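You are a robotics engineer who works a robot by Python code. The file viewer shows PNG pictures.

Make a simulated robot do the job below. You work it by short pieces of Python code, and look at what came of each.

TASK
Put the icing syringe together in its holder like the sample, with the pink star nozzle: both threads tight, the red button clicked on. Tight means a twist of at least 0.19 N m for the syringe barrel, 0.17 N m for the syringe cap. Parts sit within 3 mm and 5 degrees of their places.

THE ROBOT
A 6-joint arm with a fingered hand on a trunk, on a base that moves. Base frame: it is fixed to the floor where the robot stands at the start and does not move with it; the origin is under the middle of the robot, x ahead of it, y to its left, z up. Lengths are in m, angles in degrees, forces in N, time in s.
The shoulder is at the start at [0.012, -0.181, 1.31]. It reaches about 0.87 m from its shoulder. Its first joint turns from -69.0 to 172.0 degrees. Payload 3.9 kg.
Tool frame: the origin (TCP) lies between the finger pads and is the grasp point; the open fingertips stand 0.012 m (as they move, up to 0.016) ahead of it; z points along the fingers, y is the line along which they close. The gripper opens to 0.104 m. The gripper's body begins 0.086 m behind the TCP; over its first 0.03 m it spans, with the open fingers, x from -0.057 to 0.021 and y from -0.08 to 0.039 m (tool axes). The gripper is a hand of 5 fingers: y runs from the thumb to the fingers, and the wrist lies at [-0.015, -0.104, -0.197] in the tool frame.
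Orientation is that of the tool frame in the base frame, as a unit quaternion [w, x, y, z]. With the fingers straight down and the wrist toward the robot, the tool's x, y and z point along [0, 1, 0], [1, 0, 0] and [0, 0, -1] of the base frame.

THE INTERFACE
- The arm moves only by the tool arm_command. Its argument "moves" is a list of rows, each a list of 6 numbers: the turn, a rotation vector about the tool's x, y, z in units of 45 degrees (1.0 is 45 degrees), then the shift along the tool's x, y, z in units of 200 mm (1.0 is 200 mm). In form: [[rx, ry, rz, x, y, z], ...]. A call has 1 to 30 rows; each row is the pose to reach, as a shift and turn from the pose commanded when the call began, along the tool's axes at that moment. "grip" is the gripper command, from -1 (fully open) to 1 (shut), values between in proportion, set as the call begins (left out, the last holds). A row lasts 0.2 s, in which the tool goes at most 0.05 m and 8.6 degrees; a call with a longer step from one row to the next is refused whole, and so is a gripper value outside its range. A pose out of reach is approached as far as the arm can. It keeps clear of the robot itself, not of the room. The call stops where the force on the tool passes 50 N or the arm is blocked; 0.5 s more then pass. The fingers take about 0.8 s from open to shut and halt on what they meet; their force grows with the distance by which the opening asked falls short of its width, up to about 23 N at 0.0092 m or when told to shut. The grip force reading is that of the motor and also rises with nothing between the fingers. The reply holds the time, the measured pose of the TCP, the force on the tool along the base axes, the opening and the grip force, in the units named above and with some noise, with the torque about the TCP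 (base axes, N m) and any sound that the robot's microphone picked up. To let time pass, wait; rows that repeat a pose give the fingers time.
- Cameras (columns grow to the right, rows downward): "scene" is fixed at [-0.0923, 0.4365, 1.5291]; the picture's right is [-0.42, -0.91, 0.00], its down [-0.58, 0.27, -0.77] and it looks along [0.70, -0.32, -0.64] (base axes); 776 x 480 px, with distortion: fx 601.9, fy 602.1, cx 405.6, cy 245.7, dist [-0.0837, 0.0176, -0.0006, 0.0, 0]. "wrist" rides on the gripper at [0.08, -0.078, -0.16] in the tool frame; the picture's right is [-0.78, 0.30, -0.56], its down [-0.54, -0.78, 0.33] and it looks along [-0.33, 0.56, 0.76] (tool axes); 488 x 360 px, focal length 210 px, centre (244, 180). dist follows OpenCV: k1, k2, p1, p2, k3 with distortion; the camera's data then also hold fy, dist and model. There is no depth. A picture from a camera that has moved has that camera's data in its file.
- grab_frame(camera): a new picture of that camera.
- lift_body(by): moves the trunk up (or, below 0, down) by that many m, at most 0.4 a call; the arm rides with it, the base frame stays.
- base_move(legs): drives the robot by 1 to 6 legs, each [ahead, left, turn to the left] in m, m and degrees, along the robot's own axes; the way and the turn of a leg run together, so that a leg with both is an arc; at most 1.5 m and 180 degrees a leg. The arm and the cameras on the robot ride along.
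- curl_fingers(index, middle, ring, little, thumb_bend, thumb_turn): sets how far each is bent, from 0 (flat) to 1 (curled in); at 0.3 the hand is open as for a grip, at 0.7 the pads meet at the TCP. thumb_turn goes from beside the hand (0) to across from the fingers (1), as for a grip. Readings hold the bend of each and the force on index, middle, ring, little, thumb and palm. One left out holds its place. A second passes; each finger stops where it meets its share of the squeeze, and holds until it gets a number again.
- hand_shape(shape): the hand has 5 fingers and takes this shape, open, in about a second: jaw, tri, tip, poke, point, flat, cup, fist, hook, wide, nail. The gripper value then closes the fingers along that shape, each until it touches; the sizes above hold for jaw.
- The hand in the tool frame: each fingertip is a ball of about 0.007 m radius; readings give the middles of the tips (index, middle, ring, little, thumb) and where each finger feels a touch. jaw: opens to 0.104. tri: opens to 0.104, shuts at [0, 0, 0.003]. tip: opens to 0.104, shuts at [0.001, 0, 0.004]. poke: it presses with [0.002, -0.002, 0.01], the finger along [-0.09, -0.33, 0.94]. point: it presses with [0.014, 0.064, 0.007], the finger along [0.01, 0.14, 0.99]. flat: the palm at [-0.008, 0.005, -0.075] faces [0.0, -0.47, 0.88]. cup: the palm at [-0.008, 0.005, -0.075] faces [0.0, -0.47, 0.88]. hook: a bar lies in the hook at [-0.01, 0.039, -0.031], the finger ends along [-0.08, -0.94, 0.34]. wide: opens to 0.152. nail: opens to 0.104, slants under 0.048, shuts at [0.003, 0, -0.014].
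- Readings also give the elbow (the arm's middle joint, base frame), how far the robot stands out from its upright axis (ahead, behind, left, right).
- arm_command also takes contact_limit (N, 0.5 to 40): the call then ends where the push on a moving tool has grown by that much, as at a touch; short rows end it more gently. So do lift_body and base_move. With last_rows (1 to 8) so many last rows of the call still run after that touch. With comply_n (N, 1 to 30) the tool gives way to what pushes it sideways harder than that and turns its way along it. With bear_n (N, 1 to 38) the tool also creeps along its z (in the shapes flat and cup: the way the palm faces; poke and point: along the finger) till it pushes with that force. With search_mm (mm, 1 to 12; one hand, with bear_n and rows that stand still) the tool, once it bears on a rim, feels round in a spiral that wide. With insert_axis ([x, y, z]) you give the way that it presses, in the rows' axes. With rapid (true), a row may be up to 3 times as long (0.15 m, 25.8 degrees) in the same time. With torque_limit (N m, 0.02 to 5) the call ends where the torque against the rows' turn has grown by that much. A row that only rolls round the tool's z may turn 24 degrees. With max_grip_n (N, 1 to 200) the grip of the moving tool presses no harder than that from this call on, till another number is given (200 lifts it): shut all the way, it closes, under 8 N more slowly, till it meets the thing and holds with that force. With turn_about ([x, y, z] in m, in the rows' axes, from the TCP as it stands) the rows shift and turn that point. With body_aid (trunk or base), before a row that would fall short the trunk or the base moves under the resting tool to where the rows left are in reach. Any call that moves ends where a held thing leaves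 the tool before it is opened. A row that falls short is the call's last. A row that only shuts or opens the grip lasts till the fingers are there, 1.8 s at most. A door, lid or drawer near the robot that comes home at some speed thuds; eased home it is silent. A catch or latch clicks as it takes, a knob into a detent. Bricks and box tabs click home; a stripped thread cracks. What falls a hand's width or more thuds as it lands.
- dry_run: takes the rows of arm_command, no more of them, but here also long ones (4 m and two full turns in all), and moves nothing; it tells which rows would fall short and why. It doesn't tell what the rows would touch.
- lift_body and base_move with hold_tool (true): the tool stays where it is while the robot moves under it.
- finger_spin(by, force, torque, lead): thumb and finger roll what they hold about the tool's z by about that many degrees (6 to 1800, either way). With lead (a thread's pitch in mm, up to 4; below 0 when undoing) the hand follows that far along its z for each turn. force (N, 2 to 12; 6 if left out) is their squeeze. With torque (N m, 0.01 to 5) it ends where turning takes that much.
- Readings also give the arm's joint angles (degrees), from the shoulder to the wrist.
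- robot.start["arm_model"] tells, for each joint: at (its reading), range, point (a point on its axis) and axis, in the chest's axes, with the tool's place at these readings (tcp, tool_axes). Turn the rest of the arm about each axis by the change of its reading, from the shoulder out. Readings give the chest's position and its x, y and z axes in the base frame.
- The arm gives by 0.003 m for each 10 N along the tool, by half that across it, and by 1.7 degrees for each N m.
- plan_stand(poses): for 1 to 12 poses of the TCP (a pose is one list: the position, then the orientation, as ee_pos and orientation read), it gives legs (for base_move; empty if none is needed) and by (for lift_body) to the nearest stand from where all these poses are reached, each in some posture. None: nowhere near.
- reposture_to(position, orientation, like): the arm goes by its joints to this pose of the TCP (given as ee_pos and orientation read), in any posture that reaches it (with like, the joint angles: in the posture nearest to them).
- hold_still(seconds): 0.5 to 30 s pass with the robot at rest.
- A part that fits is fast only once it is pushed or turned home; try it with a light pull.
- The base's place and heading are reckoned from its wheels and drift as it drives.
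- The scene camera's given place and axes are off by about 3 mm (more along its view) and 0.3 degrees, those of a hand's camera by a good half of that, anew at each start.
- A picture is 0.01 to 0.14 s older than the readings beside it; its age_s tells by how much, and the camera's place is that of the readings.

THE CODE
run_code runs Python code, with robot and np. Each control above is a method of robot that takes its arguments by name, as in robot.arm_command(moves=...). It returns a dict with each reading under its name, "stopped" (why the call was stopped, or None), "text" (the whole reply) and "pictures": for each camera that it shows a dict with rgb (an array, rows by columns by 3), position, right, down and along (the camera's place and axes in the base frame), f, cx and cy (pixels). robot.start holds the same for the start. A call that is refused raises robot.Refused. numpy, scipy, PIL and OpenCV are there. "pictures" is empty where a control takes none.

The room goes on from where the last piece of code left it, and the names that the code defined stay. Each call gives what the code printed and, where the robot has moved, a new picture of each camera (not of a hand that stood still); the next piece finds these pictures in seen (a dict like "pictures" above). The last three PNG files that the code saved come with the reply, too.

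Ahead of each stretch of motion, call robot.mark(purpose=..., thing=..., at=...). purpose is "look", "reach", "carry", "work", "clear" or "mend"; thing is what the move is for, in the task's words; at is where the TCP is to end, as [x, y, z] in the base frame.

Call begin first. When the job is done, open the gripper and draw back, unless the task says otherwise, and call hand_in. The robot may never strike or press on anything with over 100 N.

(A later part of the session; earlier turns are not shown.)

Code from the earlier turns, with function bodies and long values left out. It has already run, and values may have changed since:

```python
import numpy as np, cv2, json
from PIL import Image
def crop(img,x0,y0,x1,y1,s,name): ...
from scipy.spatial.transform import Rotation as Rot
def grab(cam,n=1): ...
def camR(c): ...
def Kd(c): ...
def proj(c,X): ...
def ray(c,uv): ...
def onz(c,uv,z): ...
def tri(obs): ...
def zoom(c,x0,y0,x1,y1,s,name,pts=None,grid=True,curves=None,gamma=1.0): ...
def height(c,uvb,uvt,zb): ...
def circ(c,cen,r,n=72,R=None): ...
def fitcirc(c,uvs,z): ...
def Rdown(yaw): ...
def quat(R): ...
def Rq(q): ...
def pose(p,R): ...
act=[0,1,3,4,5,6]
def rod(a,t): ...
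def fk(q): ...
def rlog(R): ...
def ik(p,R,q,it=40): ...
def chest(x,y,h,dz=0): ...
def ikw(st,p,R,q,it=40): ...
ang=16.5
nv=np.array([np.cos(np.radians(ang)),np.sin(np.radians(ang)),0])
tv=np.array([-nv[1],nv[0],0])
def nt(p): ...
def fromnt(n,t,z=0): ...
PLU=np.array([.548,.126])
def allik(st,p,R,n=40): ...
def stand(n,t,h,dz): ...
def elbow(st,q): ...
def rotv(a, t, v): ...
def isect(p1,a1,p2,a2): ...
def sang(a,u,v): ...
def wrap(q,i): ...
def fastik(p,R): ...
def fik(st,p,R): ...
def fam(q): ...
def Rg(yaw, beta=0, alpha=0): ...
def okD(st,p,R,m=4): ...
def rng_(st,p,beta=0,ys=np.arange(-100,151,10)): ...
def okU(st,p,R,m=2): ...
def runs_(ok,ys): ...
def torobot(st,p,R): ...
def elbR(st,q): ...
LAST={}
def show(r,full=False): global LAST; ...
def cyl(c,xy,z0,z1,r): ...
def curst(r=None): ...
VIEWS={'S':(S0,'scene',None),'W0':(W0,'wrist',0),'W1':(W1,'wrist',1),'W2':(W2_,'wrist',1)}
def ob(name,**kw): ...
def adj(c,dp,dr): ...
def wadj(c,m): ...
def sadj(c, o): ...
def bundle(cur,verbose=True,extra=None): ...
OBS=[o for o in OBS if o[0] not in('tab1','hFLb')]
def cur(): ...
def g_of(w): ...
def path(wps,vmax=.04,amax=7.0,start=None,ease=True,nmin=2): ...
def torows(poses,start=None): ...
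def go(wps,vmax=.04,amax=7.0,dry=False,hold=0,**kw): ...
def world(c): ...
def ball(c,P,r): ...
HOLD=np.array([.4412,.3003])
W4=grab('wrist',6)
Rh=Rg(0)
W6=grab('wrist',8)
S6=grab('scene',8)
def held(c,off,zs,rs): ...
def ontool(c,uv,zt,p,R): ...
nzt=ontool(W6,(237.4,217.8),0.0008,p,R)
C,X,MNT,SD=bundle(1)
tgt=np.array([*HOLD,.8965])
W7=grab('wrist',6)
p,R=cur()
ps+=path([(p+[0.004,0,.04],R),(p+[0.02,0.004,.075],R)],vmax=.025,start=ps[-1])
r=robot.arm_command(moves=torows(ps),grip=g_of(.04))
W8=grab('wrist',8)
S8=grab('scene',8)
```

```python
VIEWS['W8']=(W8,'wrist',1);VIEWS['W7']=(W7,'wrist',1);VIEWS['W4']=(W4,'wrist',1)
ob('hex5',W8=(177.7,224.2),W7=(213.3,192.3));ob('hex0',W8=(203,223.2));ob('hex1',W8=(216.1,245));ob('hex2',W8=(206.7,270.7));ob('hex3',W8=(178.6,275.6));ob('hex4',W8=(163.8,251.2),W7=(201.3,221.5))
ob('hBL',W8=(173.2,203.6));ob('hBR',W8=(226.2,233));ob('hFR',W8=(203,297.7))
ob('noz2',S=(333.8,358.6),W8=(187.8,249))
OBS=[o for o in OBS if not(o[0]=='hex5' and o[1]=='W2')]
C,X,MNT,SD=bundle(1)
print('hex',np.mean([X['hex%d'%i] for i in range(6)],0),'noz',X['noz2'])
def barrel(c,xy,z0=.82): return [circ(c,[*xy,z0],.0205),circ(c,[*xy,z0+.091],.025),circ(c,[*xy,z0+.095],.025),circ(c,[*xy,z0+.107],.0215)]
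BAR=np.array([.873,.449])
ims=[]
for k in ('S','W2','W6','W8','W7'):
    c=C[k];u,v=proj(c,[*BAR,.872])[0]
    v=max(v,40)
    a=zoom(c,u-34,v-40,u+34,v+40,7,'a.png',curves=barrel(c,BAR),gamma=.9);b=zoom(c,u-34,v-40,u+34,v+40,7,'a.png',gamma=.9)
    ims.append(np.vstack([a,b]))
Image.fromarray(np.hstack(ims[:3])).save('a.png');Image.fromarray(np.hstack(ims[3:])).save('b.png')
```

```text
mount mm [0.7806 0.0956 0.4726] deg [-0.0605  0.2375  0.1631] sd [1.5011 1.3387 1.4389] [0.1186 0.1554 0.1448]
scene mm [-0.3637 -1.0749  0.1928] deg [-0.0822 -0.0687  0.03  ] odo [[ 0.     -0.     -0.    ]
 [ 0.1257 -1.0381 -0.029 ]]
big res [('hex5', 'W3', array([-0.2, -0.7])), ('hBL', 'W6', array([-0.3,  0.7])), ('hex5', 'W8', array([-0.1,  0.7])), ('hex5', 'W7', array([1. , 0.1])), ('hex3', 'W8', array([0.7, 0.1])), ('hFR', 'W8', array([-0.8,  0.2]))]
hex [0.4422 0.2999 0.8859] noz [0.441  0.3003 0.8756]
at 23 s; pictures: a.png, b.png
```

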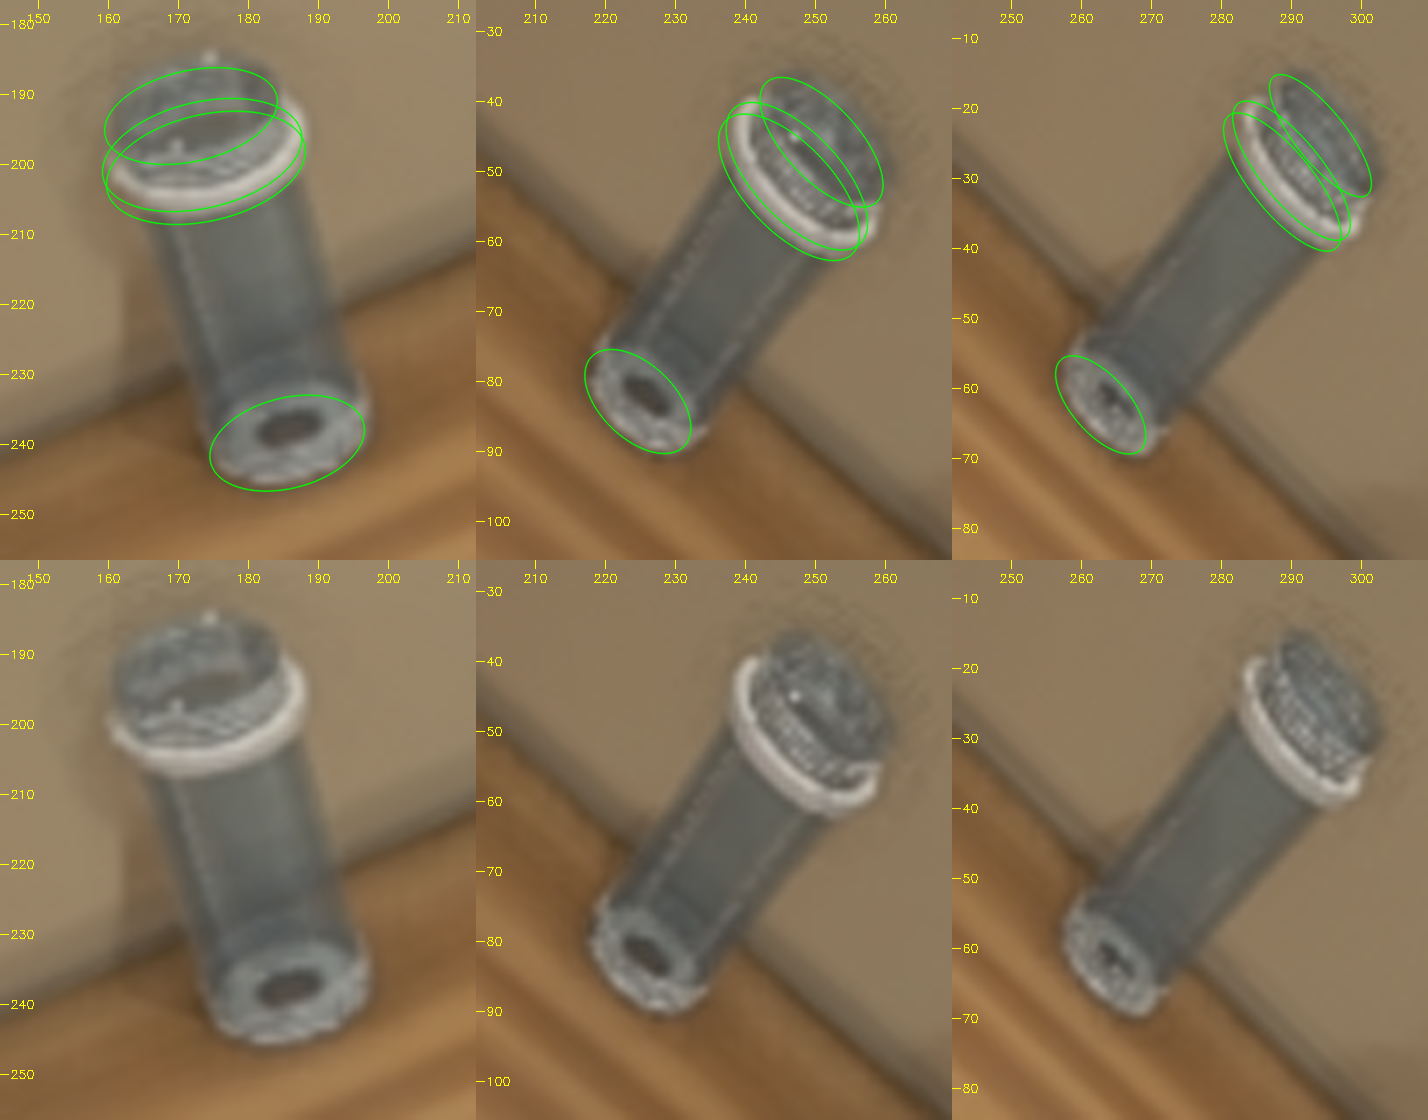

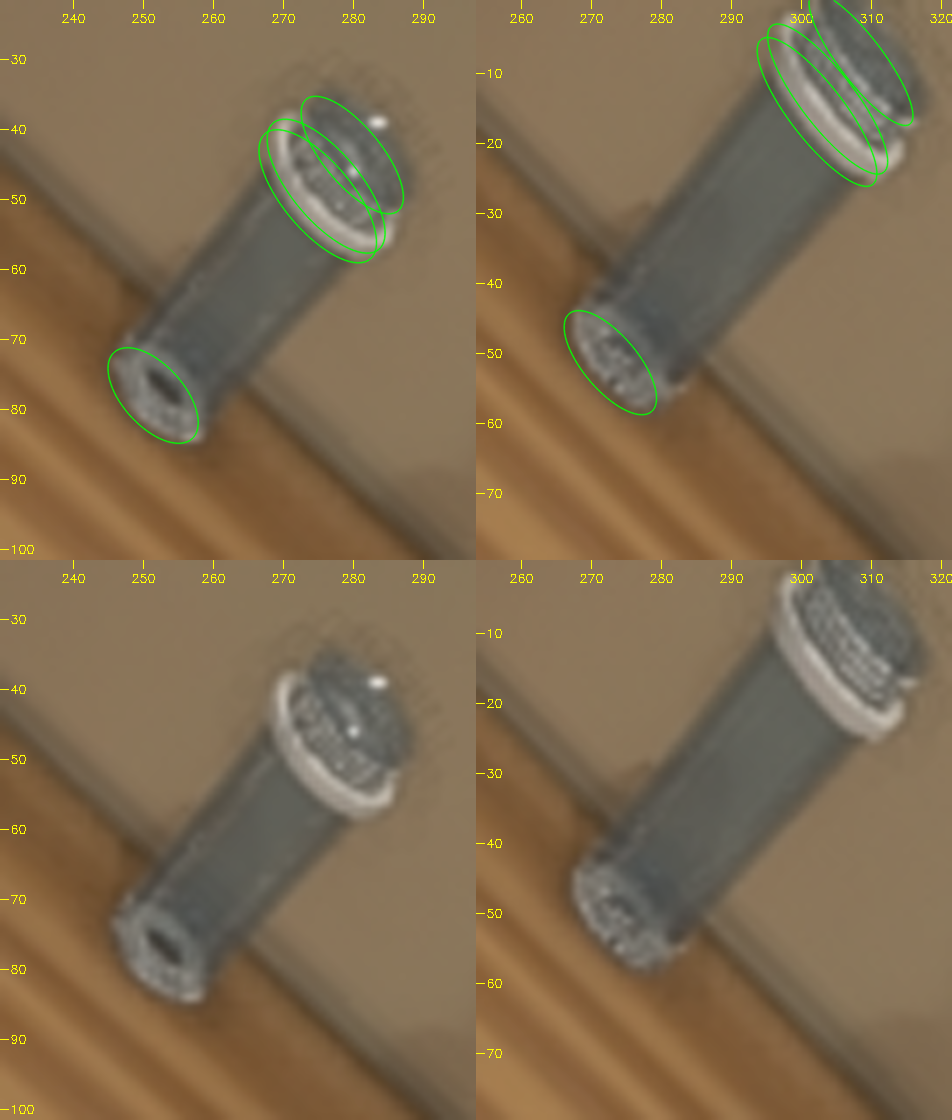

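```python
BAR=np.array([.874,.4483]);SAMP=np.array([.7376,.2995])
def handpts(w=.064):
    a=w/2+.007
    P=[((.0095,a,.004),.007),((.012,a+.011,-.012),.008),((.014,a+.016,-.038),.010),((.014,.03,-.08),.012),
       ((-.008,a,.004),.007),((-.008,a+.012,-.012),.008),((-.008,a+.02,-.04),.010),
       ((-.03,.032,-.035),.01),((-.048,.025,-.045),.01),((-.046,.02,-.09),.013),
       ((0,-a,.003),.008),((0,-a-.012,-.022),.011),((0,-.06,-.07),.018),
       ((-.017,0,-.1),.04),((-.017,-.04,-.125),.04),((-.015,-.07,-.155),.042),((-.015,-.104,-.197),.055),((.085,-.085,-.17),.032)]
    return np.array([p for p,_ in P]),np.array([r for _,r in P])
def bodypts(st,q,w=.064):
    c,Cc=chest(*st);p,R,pts,ax=fk(q);p=c+Cc@p;R=Cc@R;pts=c+pts@Cc.T;ax=ax@Cc.T
    H,rr=handpts(w);H=H@R.T+p
    w2=pts[4];wc=w2-.0617*ax[4];el=pts[2]
    A=[wc,wc-.025*ax[4],w2+.02*ax[4]]+[wc+(el-wc)*s for s in np.linspace(.15,.85,8)]+[el,el+.03*ax[2],el-.03*ax[2]]
    ra=[.055,.045,.05]+[.045]*8+[.06,.05,.05]
    return np.vstack([H,A]),np.r_[rr,ra]
def dcyl(P,xy,r,zt):
    d=np.linalg.norm(P[:,:2]-xy,axis=1)-r;h=P[:,2]-zt
    return np.where((d<0)&(h<0),np.maximum(d,h),np.hypot(np.maximum(d,0),np.maximum(h,0)))
def dcard(N,Tt,Z,t0,t1):
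    a=np.array([.813,.82]);b=np.array([.953,1.09]);Q=np.c_[N,Z];s=np.clip((Q-a)@(b-a)/((b-a)@(b-a)),0,1)
    return np.hypot(np.linalg.norm(Q-a-s[:,None]*(b-a),axis=1),np.maximum(0,np.maximum(t0-Tt,Tt-t1)))
def clear(st,q,w=.064):
    P,rr=bodypts(st,q,w);N=P@nv;Tt=P@tv;Z=P[:,2]
    d=dict(wall=1.012-N,samp=dcyl(P,SAMP,.03,1.067),plun=dcyl(P,PLU,.006,.972),cardR=dcard(N,Tt,Z,-.44,-.008),cardL=dcard(N,Tt,Z,.372,.8),
           table=np.hypot(np.maximum(0,.39-N),Z-.82),hold=dcyl(P,HOLD,.05,.885),cake=dcyl(P,np.array([.628,-.097]),.11,.92))
    return {k:int(round((v-rr).min()*1e3)) for k,v in d.items()}
print(nt(LAST['robot x, y, heading']),LAST['robot x, y, heading'][2]-ang)
for S in [(.10,.2,30,-.13),(.10,.22,36,-.12),(.10,.26,30,-.13),(.10,.2,42,-.10),(.09,.24,40,-.13)]:
    st=stand(*S);print(S)
    for yaw,b in [(-50,30),(-60,30),(-60,40),(-70,40),(-60,50),(-70,55)]:
        q=okD(st,[*BAR,.897],Rg(yaw,b))
        print('  ',yaw,b,None if q is None else (q[act].round().astype(int).tolist(),clear(st,q)))
```

```text
[-0.0619  0.1929] 30.200000000000003
(0.1, 0.2, 30, -0.13)
   -50 30 None
   -60 30 None
   -60 40 ([61, 11, 25, -37, -49, 112], {'wall': 12, 'samp': 32, 'plun': 125, 'cardR': 110, 'cardL': 114, 'table': 63, 'hold': 103, 'cake': 263})
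   -70 40 None
   -60 50 ([53, 12, 35, -37, -44, 118], {'wall': 12, 'samp': 22, 'plun': 106, 'cardR': 107, 'cardL': 124, 'table': 58, 'hold': 62, 'cake': 239})
   -70 55 ([55, 10, 27, -53, -46, 140], {'wall': 18, 'samp': 44, 'plun': 119, 'cardR': 119, 'cardL': 111, 'table': 53, 'hold': 63, 'cake': 254})
(0.1, 0.22, 36, -0.12)
   -50 30 ([56, 21, 35, -19, -56, 88], {'wall': 3, 'samp': 19, 'plun': 122, 'cardR': 109, 'cardL': 108, 'table': 63, 'hold': 98, 'cake': 263})
   -60 30 ([61, 19, 26, -29, -58, 102], {'wall': 10, 'samp': 47, 'plun': 147, 'cardR': 117, 'cardL': 95, 'table': 63, 'hold': 119, 'cake': 288})
   -60 40 ([51, 20, 40, -26, -55, 106], {'wall': 11, 'samp': 31, 'plun': 115, 'cardR': 113, 'cardL': 108, 'table': 60, 'hold': 72, 'cake': 253})
   -70 40 ([56, 17, 30, -37, -58, 120], {'wall': 17, 'samp': 57, 'plun': 140, 'cardR': 124, 'cardL': 90, 'table': 61, 'hold': 94, 'cake': 280})
   -60 50 ([44, 20, 47, -28, -48, 116], {'wall': 12, 'samp': 21, 'plun': 99, 'cardR': 107, 'cardL': 122, 'table': 59, 'hold': 41, 'cake': 231})
   -70 55 ([45, 18, 42, -43, -50, 136], {'wall': 18, 'samp': 42, 'plun': 114, 'cardR': 118, 'cardL': 106, 'table': 54, 'hold': 43, 'cake': 246})
(0.1, 0.26, 30, -0.13)
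   -50 30 ([62, 17, 27, -20, -52, 84], {'wall': 3, 'samp': 19, 'plun': 150, 'cardR': 110, 'cardL': 107, 'table': 62, 'hold': 114, 'cake': 290})
   -60 30 None
   -60 40 ([55, 16, 36, -28, -52, 104], {'wall': 12, 'samp': 30, 'plun': 137, 'cardR': 110, 'cardL': 106, 'table': 63, 'hold': 76, 'cake': 275})
   -70 40 ([61, 14, 24, -38, -54, 118], {'wall': 17, 'samp': 57, 'plun': 161, 'cardR': 124, 'cardL': 88, 'table': 61, 'hold': 103, 'cake': 302})
   -60 50 ([47, 17, 44, -29, -45, 112], {'wall': 12, 'samp': 20, 'plun': 123, 'cardR': 106, 'cardL': 118, 'table': 59, 'hold': 43, 'cake': 255})
   -70 55 ([49, 15, 38, -44, -46, 132], {'wall': 18, 'samp': 43, 'plun': 137, 'cardR': 118, 'cardL': 102, 'table': 53, 'hold': 46, 'cake': 269})
(0.1, 0.2, 42, -0.1)
   -50 30 ([49, 26, 41, -16, -59, 92], {'wall': 3, 'samp': 20, 'plun': 107, 'cardR': 108, 'cardL': 109, 'table': 63, 'hold': 94, 'cake': 247})
   -60 30 ([54, 24, 33, -25, -61, 104], {'wall': 10, 'samp': 48, 'plun': 132, 'cardR': 117, 'cardL': 96, 'table': 63, 'hold': 111, 'cake': 273})
   -60 40 ([45, 25, 44, -24, -57, 110], {'wall': 11, 'samp': 32, 'plun': 101, 'cardR': 112, 'cardL': 113, 'table': 61, 'hold': 73, 'cake': 239})
   -70 40 ([51, 22, 35, -33, -60, 122], {'wall': 17, 'samp': 58, 'plun': 128, 'cardR': 124, 'cardL': 93, 'table': 61, 'hold': 93, 'cake': 268})
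   -60 50 ([38, 26, 50, -27, -50, 122], {'wall': 12, 'samp': 22, 'plun': 82, 'cardR': 106, 'cardL': 128, 'table': 59, 'hold': 47, 'cake': 214})
   -70 55 ([40, 23, 44, -41, -52, 140], {'wall': 18, 'samp': 42, 'plun': 99, 'cardR': 118, 'cardL': 111, 'table': 54, 'hold': 49, 'cake': 233})
(0.09, 0.24, 40, -0.13)
   -50 30 ([53, 28, 41, -12, -59, 86], {'wall': 3, 'samp': 19, 'plun': 121, 'cardR': 109, 'cardL': 108, 'table': 63, 'hold': 81, 'cake': 261})
   -60 30 ([57, 25, 33, -22, -61, 98], {'wall': 10, 'samp': 47, 'plun': 144, 'cardR': 118, 'cardL': 91, 'table': 63, 'hold': 97, 'cake': 285})
   -60 40 ([47, 27, 46, -20, -58, 106], {'wall': 12, 'samp': 30, 'plun': 113, 'cardR': 110, 'cardL': 108, 'table': 63, 'hold': 54, 'cake': 250})
   -70 40 ([52, 24, 37, -30, -61, 116], {'wall': 17, 'samp': 58, 'plun': 139, 'cardR': 124, 'cardL': 86, 'table': 61, 'hold': 73, 'cake': 279})
   -60 50 ([39, 28, 53, -22, -51, 116], {'wall': 12, 'samp': 21, 'plun': 97, 'cardR': 105, 'cardL': 121, 'table': 60, 'hold': 27, 'cake': 227})
   -70 55 ([41, 25, 47, -35, -52, 132], {'wall': 18, 'samp': 44, 'plun': 115, 'cardR': 119, 'cardL': 102, 'table': 53, 'hold': 29, 'cake': 247})
at 23 s; pictures: none, as the robot has not moved
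```

```python
STB=stand(.10,.21,40,-.12);RB=Rg(-68,40);PB=np.array([*BAR,.897])
Ppre=PB-.08*RB[:,2]
qg=okD(STB,PB,RB);qp=okD(STB,Ppre,RB);print(qg,clear(STB,qg));print(qp,clear(STB,qp))
ST=curst();print(ST)
pr,Rr=torobot(STB,Ppre,RB)
Rz=Rot.from_euler('z',ST[2],degrees=True).as_matrix()
P1=Rz@pr+np.array([ST[0],ST[1],0]);R1=Rz@Rr;print(P1,nt(P1))
def sim(ps,st=None,q=None,w=.064,every=1):
    st=st or curst();q=np.array(q if q is not None else LAST['joint angles'],float)
    for i,(p,R) in enumerate(ps):
        q,e=ikw(st,p,R,q)
        if i%every==0 or e>1e-3 or i==len(ps)-1:print(i,p.round(3),q[act].round().astype(int).tolist(),'ERR %.4f'%e if e>1e-3 else '',{k:v for k,v in clear(st,q,w).items() if v<70})
    return q
ps=path([(P1,R1)],vmax=.035,amax=7.5);q=sim(ps)
go([(P1,R1)],vmax=.035,amax=7.5,dry=True)
for s in np.linspace(0,1,5):
    st=tuple(np.array(ST)*(1-s)+np.array([*STB[:3],0])*s);print(clear(st,q))
for dz in (-.04,-.08,-.12):print(clear((*STB[:3],dz),q))
```

```text
[ 50.2918  21.4403   0.      39.5597 -31.5214 -61.2935 118.    ] {'wall': 16, 'samp': 55, 'plun': 119, 'cardR': 120, 'cardL': 94, 'table': 63, 'hold': 71, 'cake': 259}
[ 40.6249  24.8001   0.      68.488  -23.0276 -79.6623 108.    ] {'wall': 63, 'samp': 8, 'plun': 85, 'cardR': 95, 'cardL': 153, 'table': 102, 'hold': 37, 'cake': 217}
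(-0.1141, 0.1674, 46.7, -0.0012000000000000899)
[0.7035 0.2155 1.0783] [0.7358 0.0068]
0 [0.475 0.299 0.976] [17, 12, 107, -7, -91, 32]  {}
1 [0.495 0.291 0.985] [18, 15, 106, -7, -89, 40]  {}
2 [0.516 0.284 0.994] [19, 17, 104, -8, -88, 47]  {}
3 [0.537 0.276 1.004] [20, 19, 102, -9, -87, 54]  {}
4 [0.558 0.268 1.013] [21, 21, 100, -10, -85, 62]  {}
5 [0.579 0.261 1.022] [22, 22, 97, -11, -85, 69]  {}
6 [0.599 0.253 1.032] [24, 23, 94, -13, -84, 75]  {}
7 [0.62  0.246 1.041] [27, 24, 90, -15, -83, 82]  {'samp': 67}
8 [0.641 0.238 1.05 ] [30, 24, 86, -16, -82, 89]  {'samp': 63}
9 [0.662 0.231 1.06 ] [33, 25, 81, -19, -82, 95]  {'samp': 63}
10 [0.683 0.223 1.069] [36, 25, 75, -21, -81, 102]  {'samp': 49}
11 [0.697 0.218 1.075] [39, 25, 71, -22, -80, 106]  {'samp': 38}
12 [0.704 0.215 1.078] [41, 25, 69, -23, -80, 108]  {'samp': 34}
13 every row is in reach
fingertips at the last pose, as now bent (base frame): [[0.723, 0.198, 1.082], [0.712, 0.192, 1.071], [0.65, 0.197, 1.106], [0.639, 0.192, 1.104], [0.691, 0.243, 1.077]]
{'wall': 251, 'samp': 34, 'plun': 145, 'cardR': 166, 'cardL': 371, 'table': 235, 'hold': 216, 'cake': 211}
{'wall': 202, 'samp': 1, 'plun': 183, 'cardR': 124, 'cardL': 318, 'table': 224, 'hold': 199, 'cake': 251}
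{'wall': 155, 'samp': 9, 'plun': 172, 'cardR': 98, 'cardL': 266, 'table': 221, 'hold': 176, 'cake': 265}
{'wall': 108, 'samp': 6, 'plun': 152, 'cardR': 93, 'cardL': 216, 'table': 221, 'hold': 161, 'cake': 265}
{'wall': 64, 'samp': 45, 'plun': 143, 'cardR': 103, 'cardL': 168, 'table': 222, 'hold': 157, 'cake': 271}
{'wall': 64, 'samp': 16, 'plun': 116, 'cardR': 97, 'cardL': 162, 'table': 182, 'hold': 117, 'cake': 248}
{'wall': 64, 'samp': 7, 'plun': 96, 'cardR': 94, 'cardL': 159, 'table': 142, 'hold': 77, 'cake': 230}
{'wall': 64, 'samp': 7, 'plun': 85, 'cardR': 94, 'cardL': 154, 'table': 102, 'hold': 37, 'cake': 217}
at 23 s; pictures: scene, wrist
```

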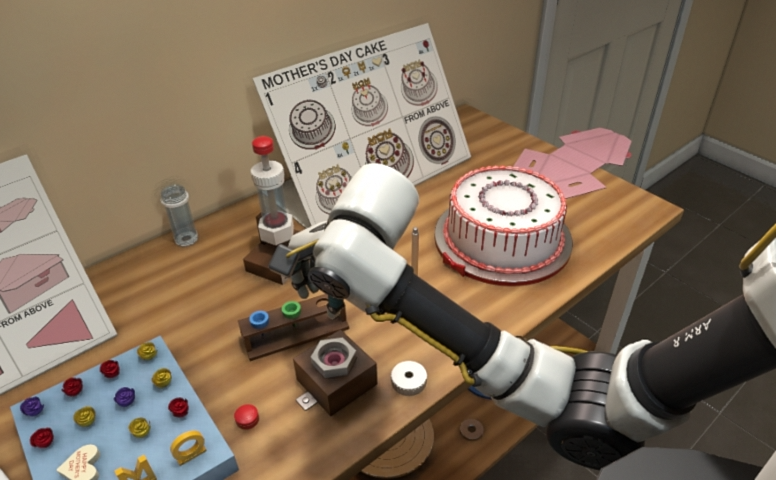

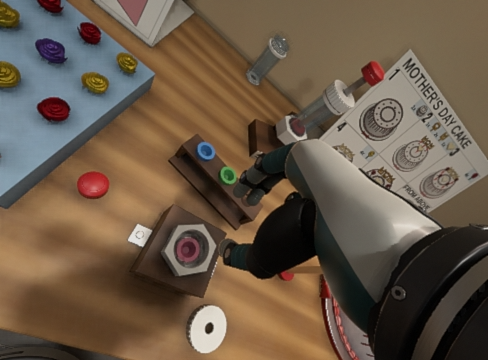

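```python
for S in [(.11,.22,30.2,-.15),(.11,.20,33,-.15),(.11,.23,35,-.14),(.11,.2,36,-.13)]:
    STB=stand(*S);print(S)
    for yaw,b in [(-66,40),(-68,45)]:
        RB=Rg(yaw,b);Ppre=PB-.05*nv+.012*tv+[0,0,.06]
        qg=okD(STB,PB,RB);qp=okD(STB,Ppre,RB)
        if qg is None or qp is None: print('none');continue
        f=lambda d:{k:v for k,v in d.items() if v<70}
        print(' ',yaw,b,qg[act].round(),f(clear(STB,qg)),qp[act].round(),f(clear(STB,qp)))
        print('     drive',[clear(tuple(np.array(ST)*(1-s)+np.array([*STB[:3],0])*s),qp)['samp'] for s in np.linspace(0,1,6)],'sink',[clear((*STB[:3],dz),qp)['samp'] for dz in np.linspace(0,S[3],5)])
```

```text
(0.11, 0.22, 30.2, -0.15)
  -66 40 [ 58.  11.  34. -36. -59. 112.] {'wall': 15, 'samp': 49, 'table': 62, 'hold': 69} [ 51.   9.  61. -33. -76. 102.] {'wall': 65, 'samp': 30, 'hold': 32}
     drive [38, 34, 41, 40, 51, 72] sink [72, 49, 33, 30, 30]
  -68 45 [ 55.  11.  38. -39. -57. 118.] {'wall': 16, 'samp': 51, 'table': 61, 'hold': 53} [ 48.   9.  64. -35. -74. 108.] {'wall': 67, 'samp': 26, 'hold': 19}
     drive [38, 34, 38, 36, 47, 68] sink [68, 42, 30, 26, 26]
(0.11, 0.2, 33, -0.15)
  -66 40 [ 57.  13.  36. -35. -61. 112.] {'wall': 14, 'samp': 50, 'table': 60, 'hold': 65} [ 50.  11.  62. -33. -78. 104.] {'wall': 65, 'samp': 29, 'hold': 29}
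     drive [30, 26, 35, 37, 48, 71] sink [71, 48, 32, 29, 29]
  -68 45 [ 53.  13.  40. -39. -59. 120.] {'wall': 17, 'samp': 49, 'table': 63, 'hold': 47} [ 47.  10.  64. -36. -75. 110.] {'wall': 67, 'samp': 25, 'hold': 16}
     drive [30, 26, 34, 32, 44, 67] sink [67, 41, 29, 25, 25]
(0.11, 0.23, 35, -0.14)
  -66 40 [ 51.  18.  44. -30. -62. 110.] {'wall': 15, 'samp': 49, 'table': 61, 'hold': 51} [ 45.  17.  68. -28. -79. 104.] {'wall': 65, 'samp': 28, 'hold': 22}
     drive [24, 14, 14, 23, 34, 66] sink [66, 43, 32, 28, 28]
  -68 45 [ 49.  18.  46. -32. -60. 116.] {'wall': 16, 'samp': 51, 'table': 60, 'hold': 39} [ 43.  17.  70. -30. -77. 108.] {'wall': 66, 'samp': 28, 'hold': 12}
     drive [23, 13, 14, 18, 31, 63] sink [63, 39, 30, 28, 28]
(0.11, 0.2, 36, -0.13)
  -66 40 [ 53.  16.  39. -33. -61. 114.] {'wall': 15, 'samp': 50, 'table': 61, 'hold': 66} [ 46.  15.  65. -31. -78. 106.] {'wall': 65, 'samp': 29, 'hold': 34}
     drive [13, 4, 6, 13, 30, 61] sink [61, 39, 32, 29, 29]
  -68 45 [ 50.  16.  42. -36. -59. 120.] {'wall': 16, 'samp': 52, 'table': 60, 'hold': 53} [ 43.  14.  67. -33. -76. 112.] {'wall': 67, 'samp': 26, 'hold': 22}
     drive [13, 4, 6, 8, 27, 54] sink [54, 34, 27, 26, 26]
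at 23 s; pictures: none, as the robot has not moved
```

```python
STB=stand(.11,.22,30.2,-.14);RB=Rg(-66,40);Ppre=PB-.05*nv+.028*tv+[0,0,.062]
qp=okD(STB,Ppre,RB);print(qp,clear(STB,qp),okD(STB,PB,RB))
pr,Rr=torobot(STB,Ppre,RB);Rz=Rot.from_euler('z',ST[2],degrees=True).as_matrix()
P1=Rz@pr+np.array([ST[0],ST[1],0]);R1=Rz@Rr;print(P1,nt(P1))
q=sim(path([(P1,R1)],vmax=.035,amax=7.5),every=3)
print([clear(tuple(np.array(ST)*(1-s)+np.array([*STB[:3],0])*s),qp)['samp'] for s in np.linspace(0,1,6)])
d=robot.dry_run(moves=torows(path([(P1,R1)],vmax=.035,amax=7.5)));print(d['text'])
if 'every row is in reach' in d['text']:
    robot.mark(purpose='reach',thing='syringe barrel',at=PB.tolist())
    r=go([(P1,R1)],vmax=.035,amax=7.5,grip=g_of(.062))
    W9=grab('wrist',6)
```

```text
[ 51.3985   7.6173   0.      58.6218 -34.7586 -75.2168 104.    ] {'wall': 65, 'samp': 43, 'plun': 139, 'cardR': 141, 'cardL': 111, 'table': 108, 'hold': 43, 'cake': 272} [ 57.6368  11.4491   0.      33.1134 -36.8841 -57.4488 114.    ]
[0.661  0.3862 1.099 ] [0.7435 0.1825]
0 [0.474 0.307 0.977] [18, 11, 106, -8, -91, 31]  {}
3 [0.53  0.331 1.014] [26, 11, 97, -14, -86, 51]  {}
6 [0.586 0.355 1.05 ] [35, 10, 85, -22, -82, 72]  {}
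9 [0.642 0.378 1.087] [47, 8, 67, -32, -77, 95]  {'samp': 45}
11 [0.661 0.386 1.099] [51, 8, 59, -35, -75, 104]  {'samp': 43}
[42, 37, 45, 44, 56, 78]
every row is in reach
fingertips at the last pose, as now bent (base frame): [[0.684, 0.374, 1.102], [0.674, 0.365, 1.091], [0.613, 0.358, 1.126], [0.603, 0.35, 1.124], [0.643, 0.411, 1.097]]
{'time_s': 26.3, 'stopped': None, 'ee_pos': [0.66, 0.3879, 1.0996], 'orientation': [-0.117, 0.881, 0.329, 0.319], 'force': [-0.3, -0.2, 0.2], 'wrist_torque': [-0.03, -0.03, 0.01], 'opening': 0.0609, 'grasp_force': 0.2, 'finger forces': [0.1, 0.0, 0.0, 0.0, 0.0, 0.0], 'joint angles': [52.0, 7.3, 0.0, 58.4, -35.2, -75.6, 103.6], 'robot x, y, heading': [-0.1141, 0.1674, 46.7], 'trunk travel left (down, up)': [-0.412, 0.045]}
at 26 s; pictures: scene, wrist
```

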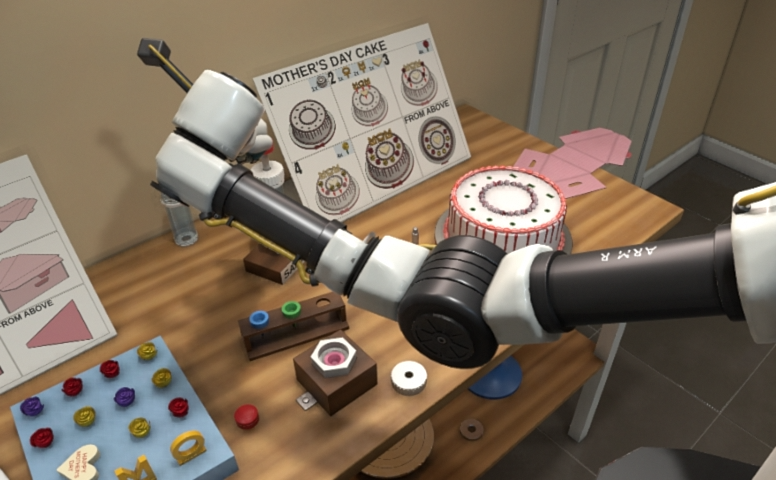

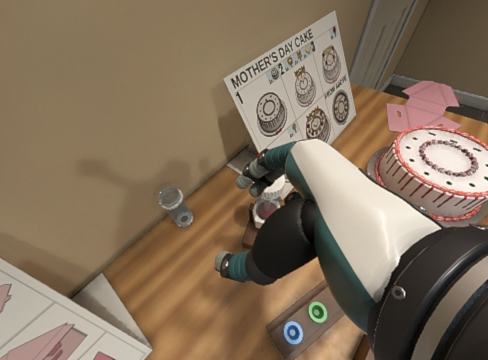

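```python
S9=grab('scene',2)
P,rr=bodypts(curst(),np.array(LAST['joint angles']))
zoom(S9,100,20,560,400,2,'a.png',curves=[ball(C['S'],a,b) for a,b in zip(P,rr)])
ST=curst();dxy=np.array(STB[:2])-np.array(ST[:2]);h=np.radians(ST[2])
leg=[float(np.cos(h)*dxy[0]+np.sin(h)*dxy[1]),float(-np.sin(h)*dxy[0]+np.cos(h)*dxy[1]),0.0];print(leg)
robot.mark(purpose='reach',thing='syringe barrel',at=PB.tolist())
r=robot.base_move(legs=[leg]);show(r)
print(nt(LAST['robot x, y, heading']),nt(LAST['ee_pos']))
for dz in (0,-.07,-.14):print(clear((*curst()[:3],dz),np.array(LAST['joint angles'])))
```

```text
[0.16215733091075582, -0.0630366016282413, 0.0]
{'time_s': 28.8, 'stopped': None, 'ee_pos': [0.8204, 0.4648, 1.0996], 'orientation': [-0.117, 0.881, 0.329, 0.319], 'force': [0.1, 0.1, 0.5], 'wrist_torque': [0.03, 0.0, -0.02], 'opening': 0.0609, 'grasp_force': 0.2, 'finger forces': [0.1, 0.0, 0.0, 0.1, 0.1, 0.0], 'joint angles': [52.0, 7.3, 0.0, 58.6, -35.3, -75.7, 103.6], 'robot x, y, heading': [0.0475, 0.2465, 46.9], 'trunk travel left (down, up)': [-0.412, 0.045]}
[0.1156 0.2229] [0.9186 0.2127]
{'wall': 59, 'samp': 89, 'plun': 201, 'cardR': 158, 'cardL': 119, 'table': 251, 'hold': 186, 'cake': 334}
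{'wall': 59, 'samp': 56, 'plun': 162, 'cardR': 150, 'cardL': 110, 'table': 181, 'hold': 116, 'cake': 300}
{'wall': 59, 'samp': 53, 'plun': 143, 'cardR': 149, 'cardL': 103, 'table': 111, 'hold': 46, 'cake': 278}
at 29 s; pictures: scene, wrist, a.png
```

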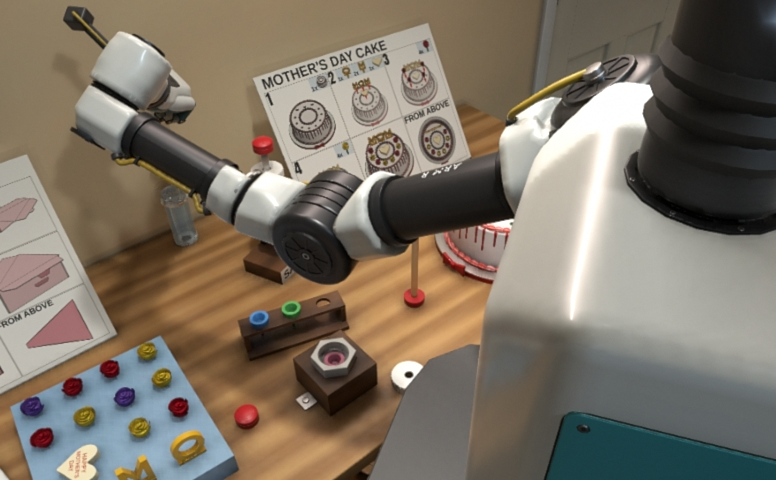

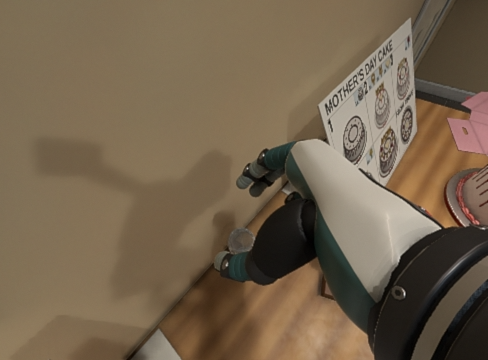

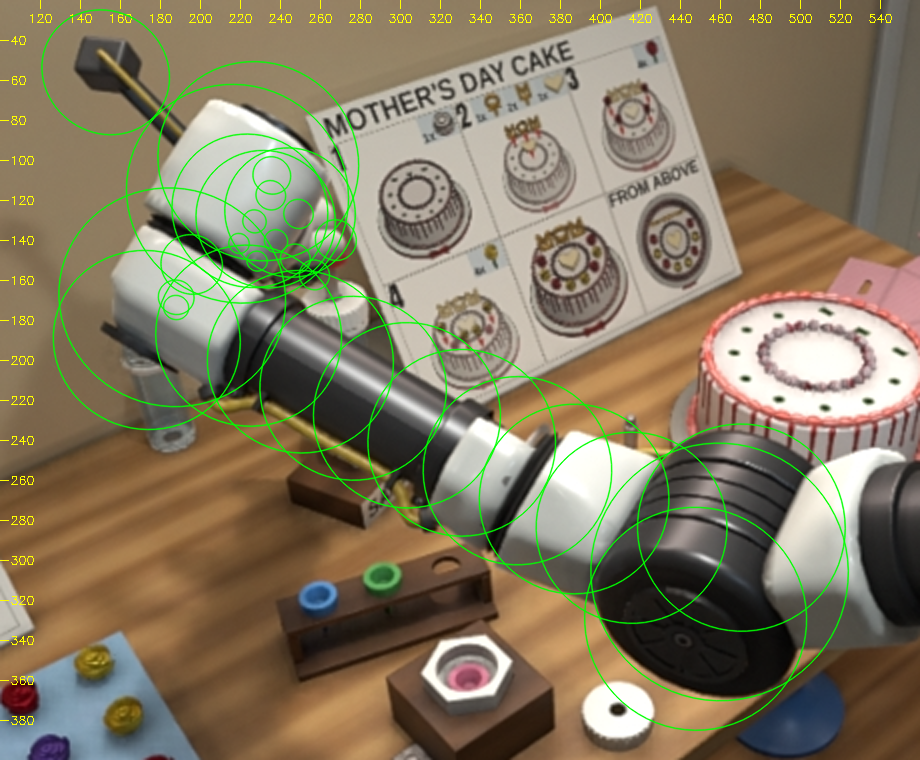

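```python
W10=grab('wrist',6)
robot.mark(purpose='reach',thing='syringe barrel',at=PB.tolist())
r=robot.lift_body(by=-0.135);show(r)
W11=grab('wrist',8);S11=grab('scene',4)
zoom(W11,140,130,300,300,6,'a.png',curves=barrel(W11,BAR),gamma=.8)
zoom(W11,140,130,300,300,6,'b.png',gamma=.8)
zoom(W9,140,170,220,250,10,'c.png',curves=barrel(W9,BAR),gamma=.8)
```

```text
{'time_s': 31.1, 'stopped': None, 'ee_pos': [0.817, 0.4647, 0.968], 'orientation': [-0.117, 0.881, 0.329, 0.319], 'force': [-0.4, -0.3, -0.2], 'wrist_torque': [0.0, 0.01, -0.03], 'opening': 0.0609, 'grasp_force': 0.0, 'finger forces': [0.1, 0.0, 0.0, 0.0, 0.1, 0.1], 'joint angles': [53.1, 7.8, 0.0, 67.0, -33.9, -80.0, 100.8], 'robot x, y, heading': [0.0475, 0.2464, 46.9], 'trunk travel left (down, up)': [-0.277, 0.18]}
at 31 s; pictures: scene, wrist, a.png, b.png, c.png
```

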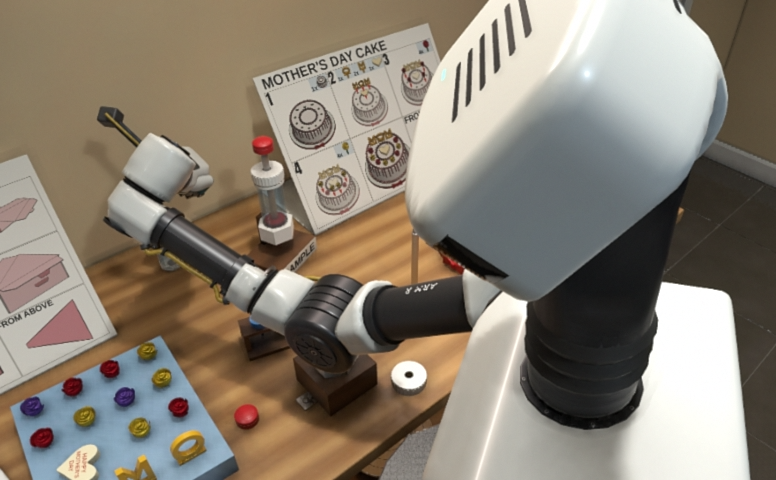

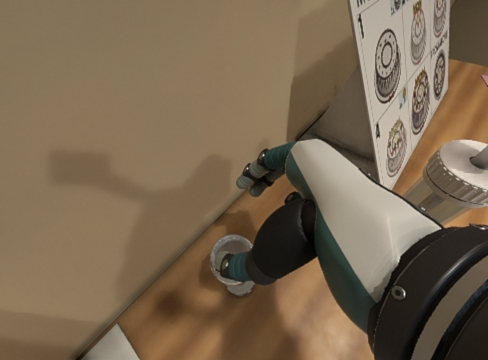

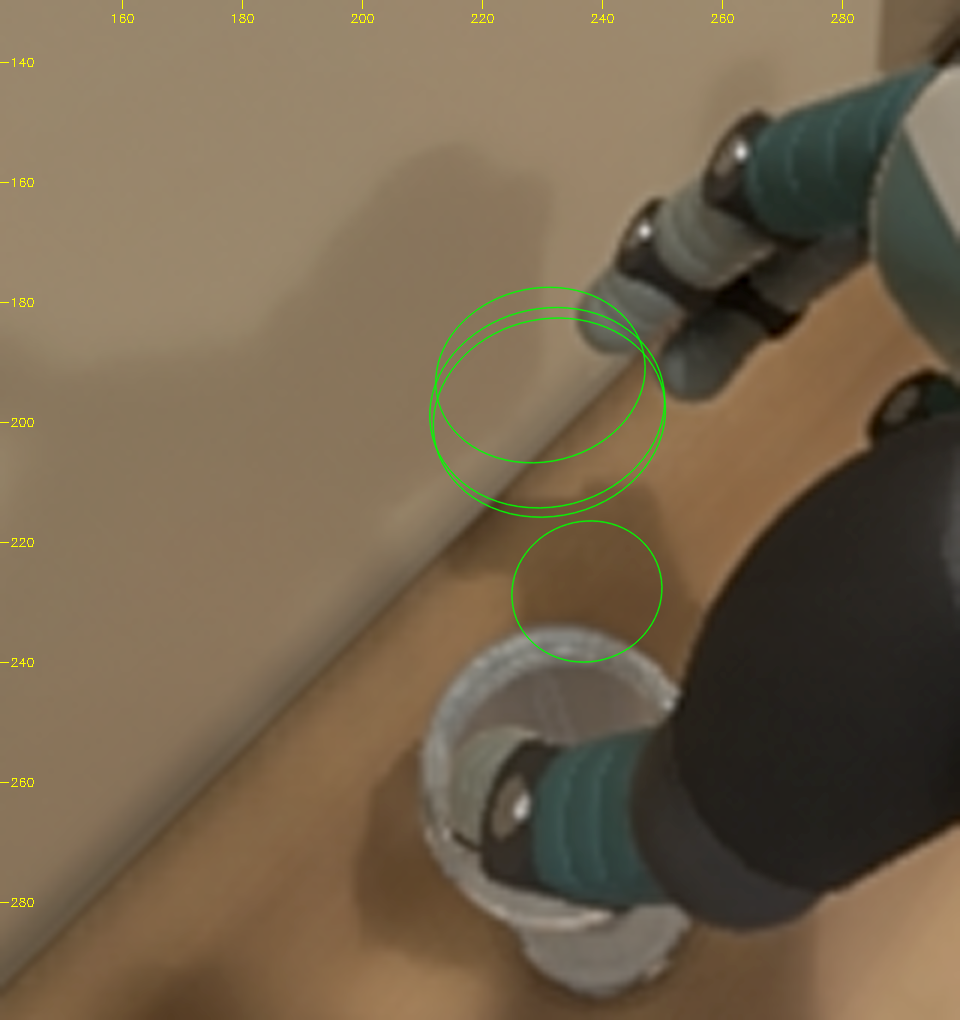

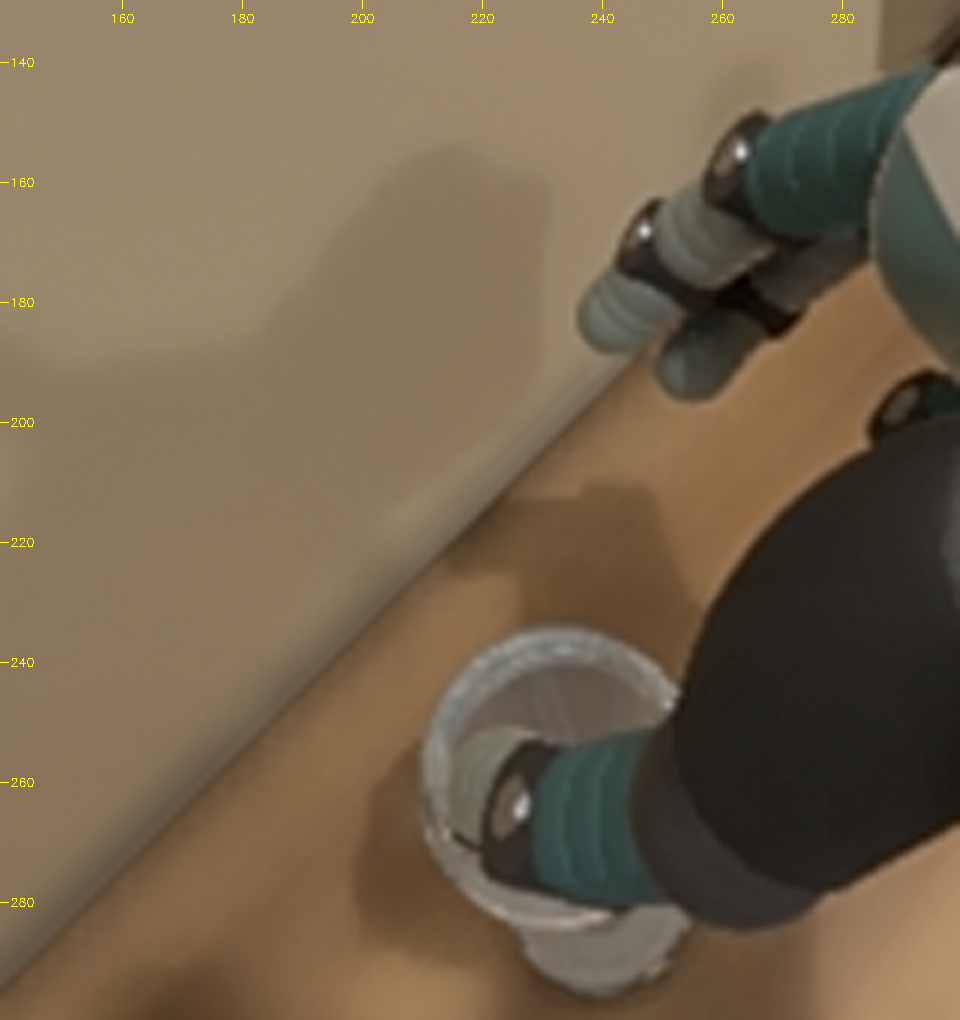

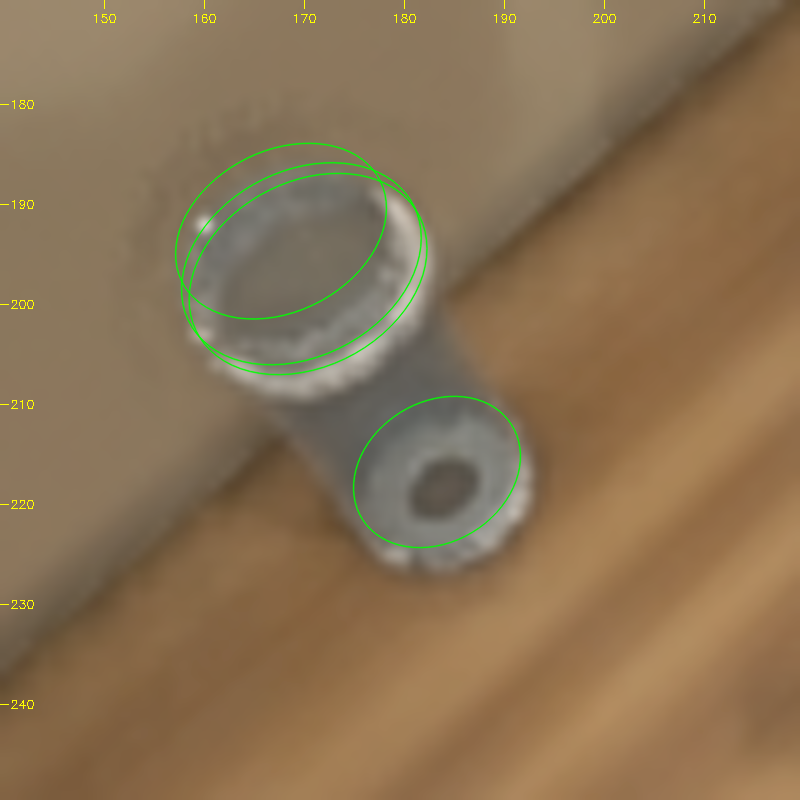

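```python
print(LAST['text'])
for w in (W10,W11):print({k:v for k,v in w.items() if k not in('rgb','avg')})
zoom(W10,180,170,300,300,7,'a.png',curves=barrel(W10,BAR),gamma=.8)
zoom(S11,90,100,330,320,4,'b.png',curves=barrel(C['S'],BAR))
print(onz(W11,(239.5,283),.82),onz(W11,(232,257),.922))
zoom(W11,0,0,488,360,2,'c.png',curves=[circ(W11,[*SAMP,1.0144],.026),proj(W11,[fromnt(1.007,t,.82) for t in np.linspace(-.1,.4,20)])])
```

```text
time_s: 31.1
ee_pos: [0.817, 0.4647, 0.968]
orientation: [-0.117, 0.881, 0.329, 0.319]
force: [-0.4, -0.3, -0.2]
wrist_torque: [0.0, 0.01, -0.03]
opening: 0.0609
grasp_force: 0.0
shape: tri
bend: [0.46, 0.46, 0.95, 0.96, 0.47, 1.0]
finger forces: [0.1, 0.0, 0.0, 0.0, 0.1, 0.1]
fingertips: [[0.0085, 0.0383, 0.0041], [-0.0078, 0.0379, 0.0031], [-0.0244, -0.0072, -0.0561], [-0.0351, -0.0079, -0.062], [0.0003, -0.0391, 0.0027]]
joint angles: [53.1, 7.8, 0.0, 67.0, -33.9, -80.0, 100.8]
elbow: [0.4102, 0.3042, 0.9735]
trunk travel left (down, up): [-0.277, 0.18]
robot x, y, heading: [0.0475, 0.2464, 46.9]
stands out: [0.709, 0.31, 0.286, 0.481]
chest position: [0.0419, 0.2372, 1.1724]
chest axes: [[0.6797, 0.7281, -0.0888], [-0.7308, 0.6826, 0.0024], [0.0623, 0.0633, 0.996]]
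{'position': array([0.7367, 0.4973, 1.2742]), 'right': array([-0.5283, -0.8464, -0.0673]), 'down': array([-0.6563,  0.4573, -0.6001]), 'along': array([ 0.5387, -0.2728, -0.797 ]), 'f': 209.9, 'cx': 244.0, 'cy': 180.0, 'age_s': 0.095}
{'position': array([0.7357, 0.4977, 1.1399]), 'right': array([-0.5284, -0.8466, -0.0634]), 'down': array([-0.6587,  0.4558, -0.5987]), 'along': array([ 0.5358, -0.2746, -0.7985]), 'f': 209.9, 'cx': 244.0, 'cy': 180.0, 'age_s': 0.105}
[0.8014 0.4881 0.82  ] [0.8054 0.485  0.922 ]
at 31 s; pictures: a.png, b.png, c.png
```

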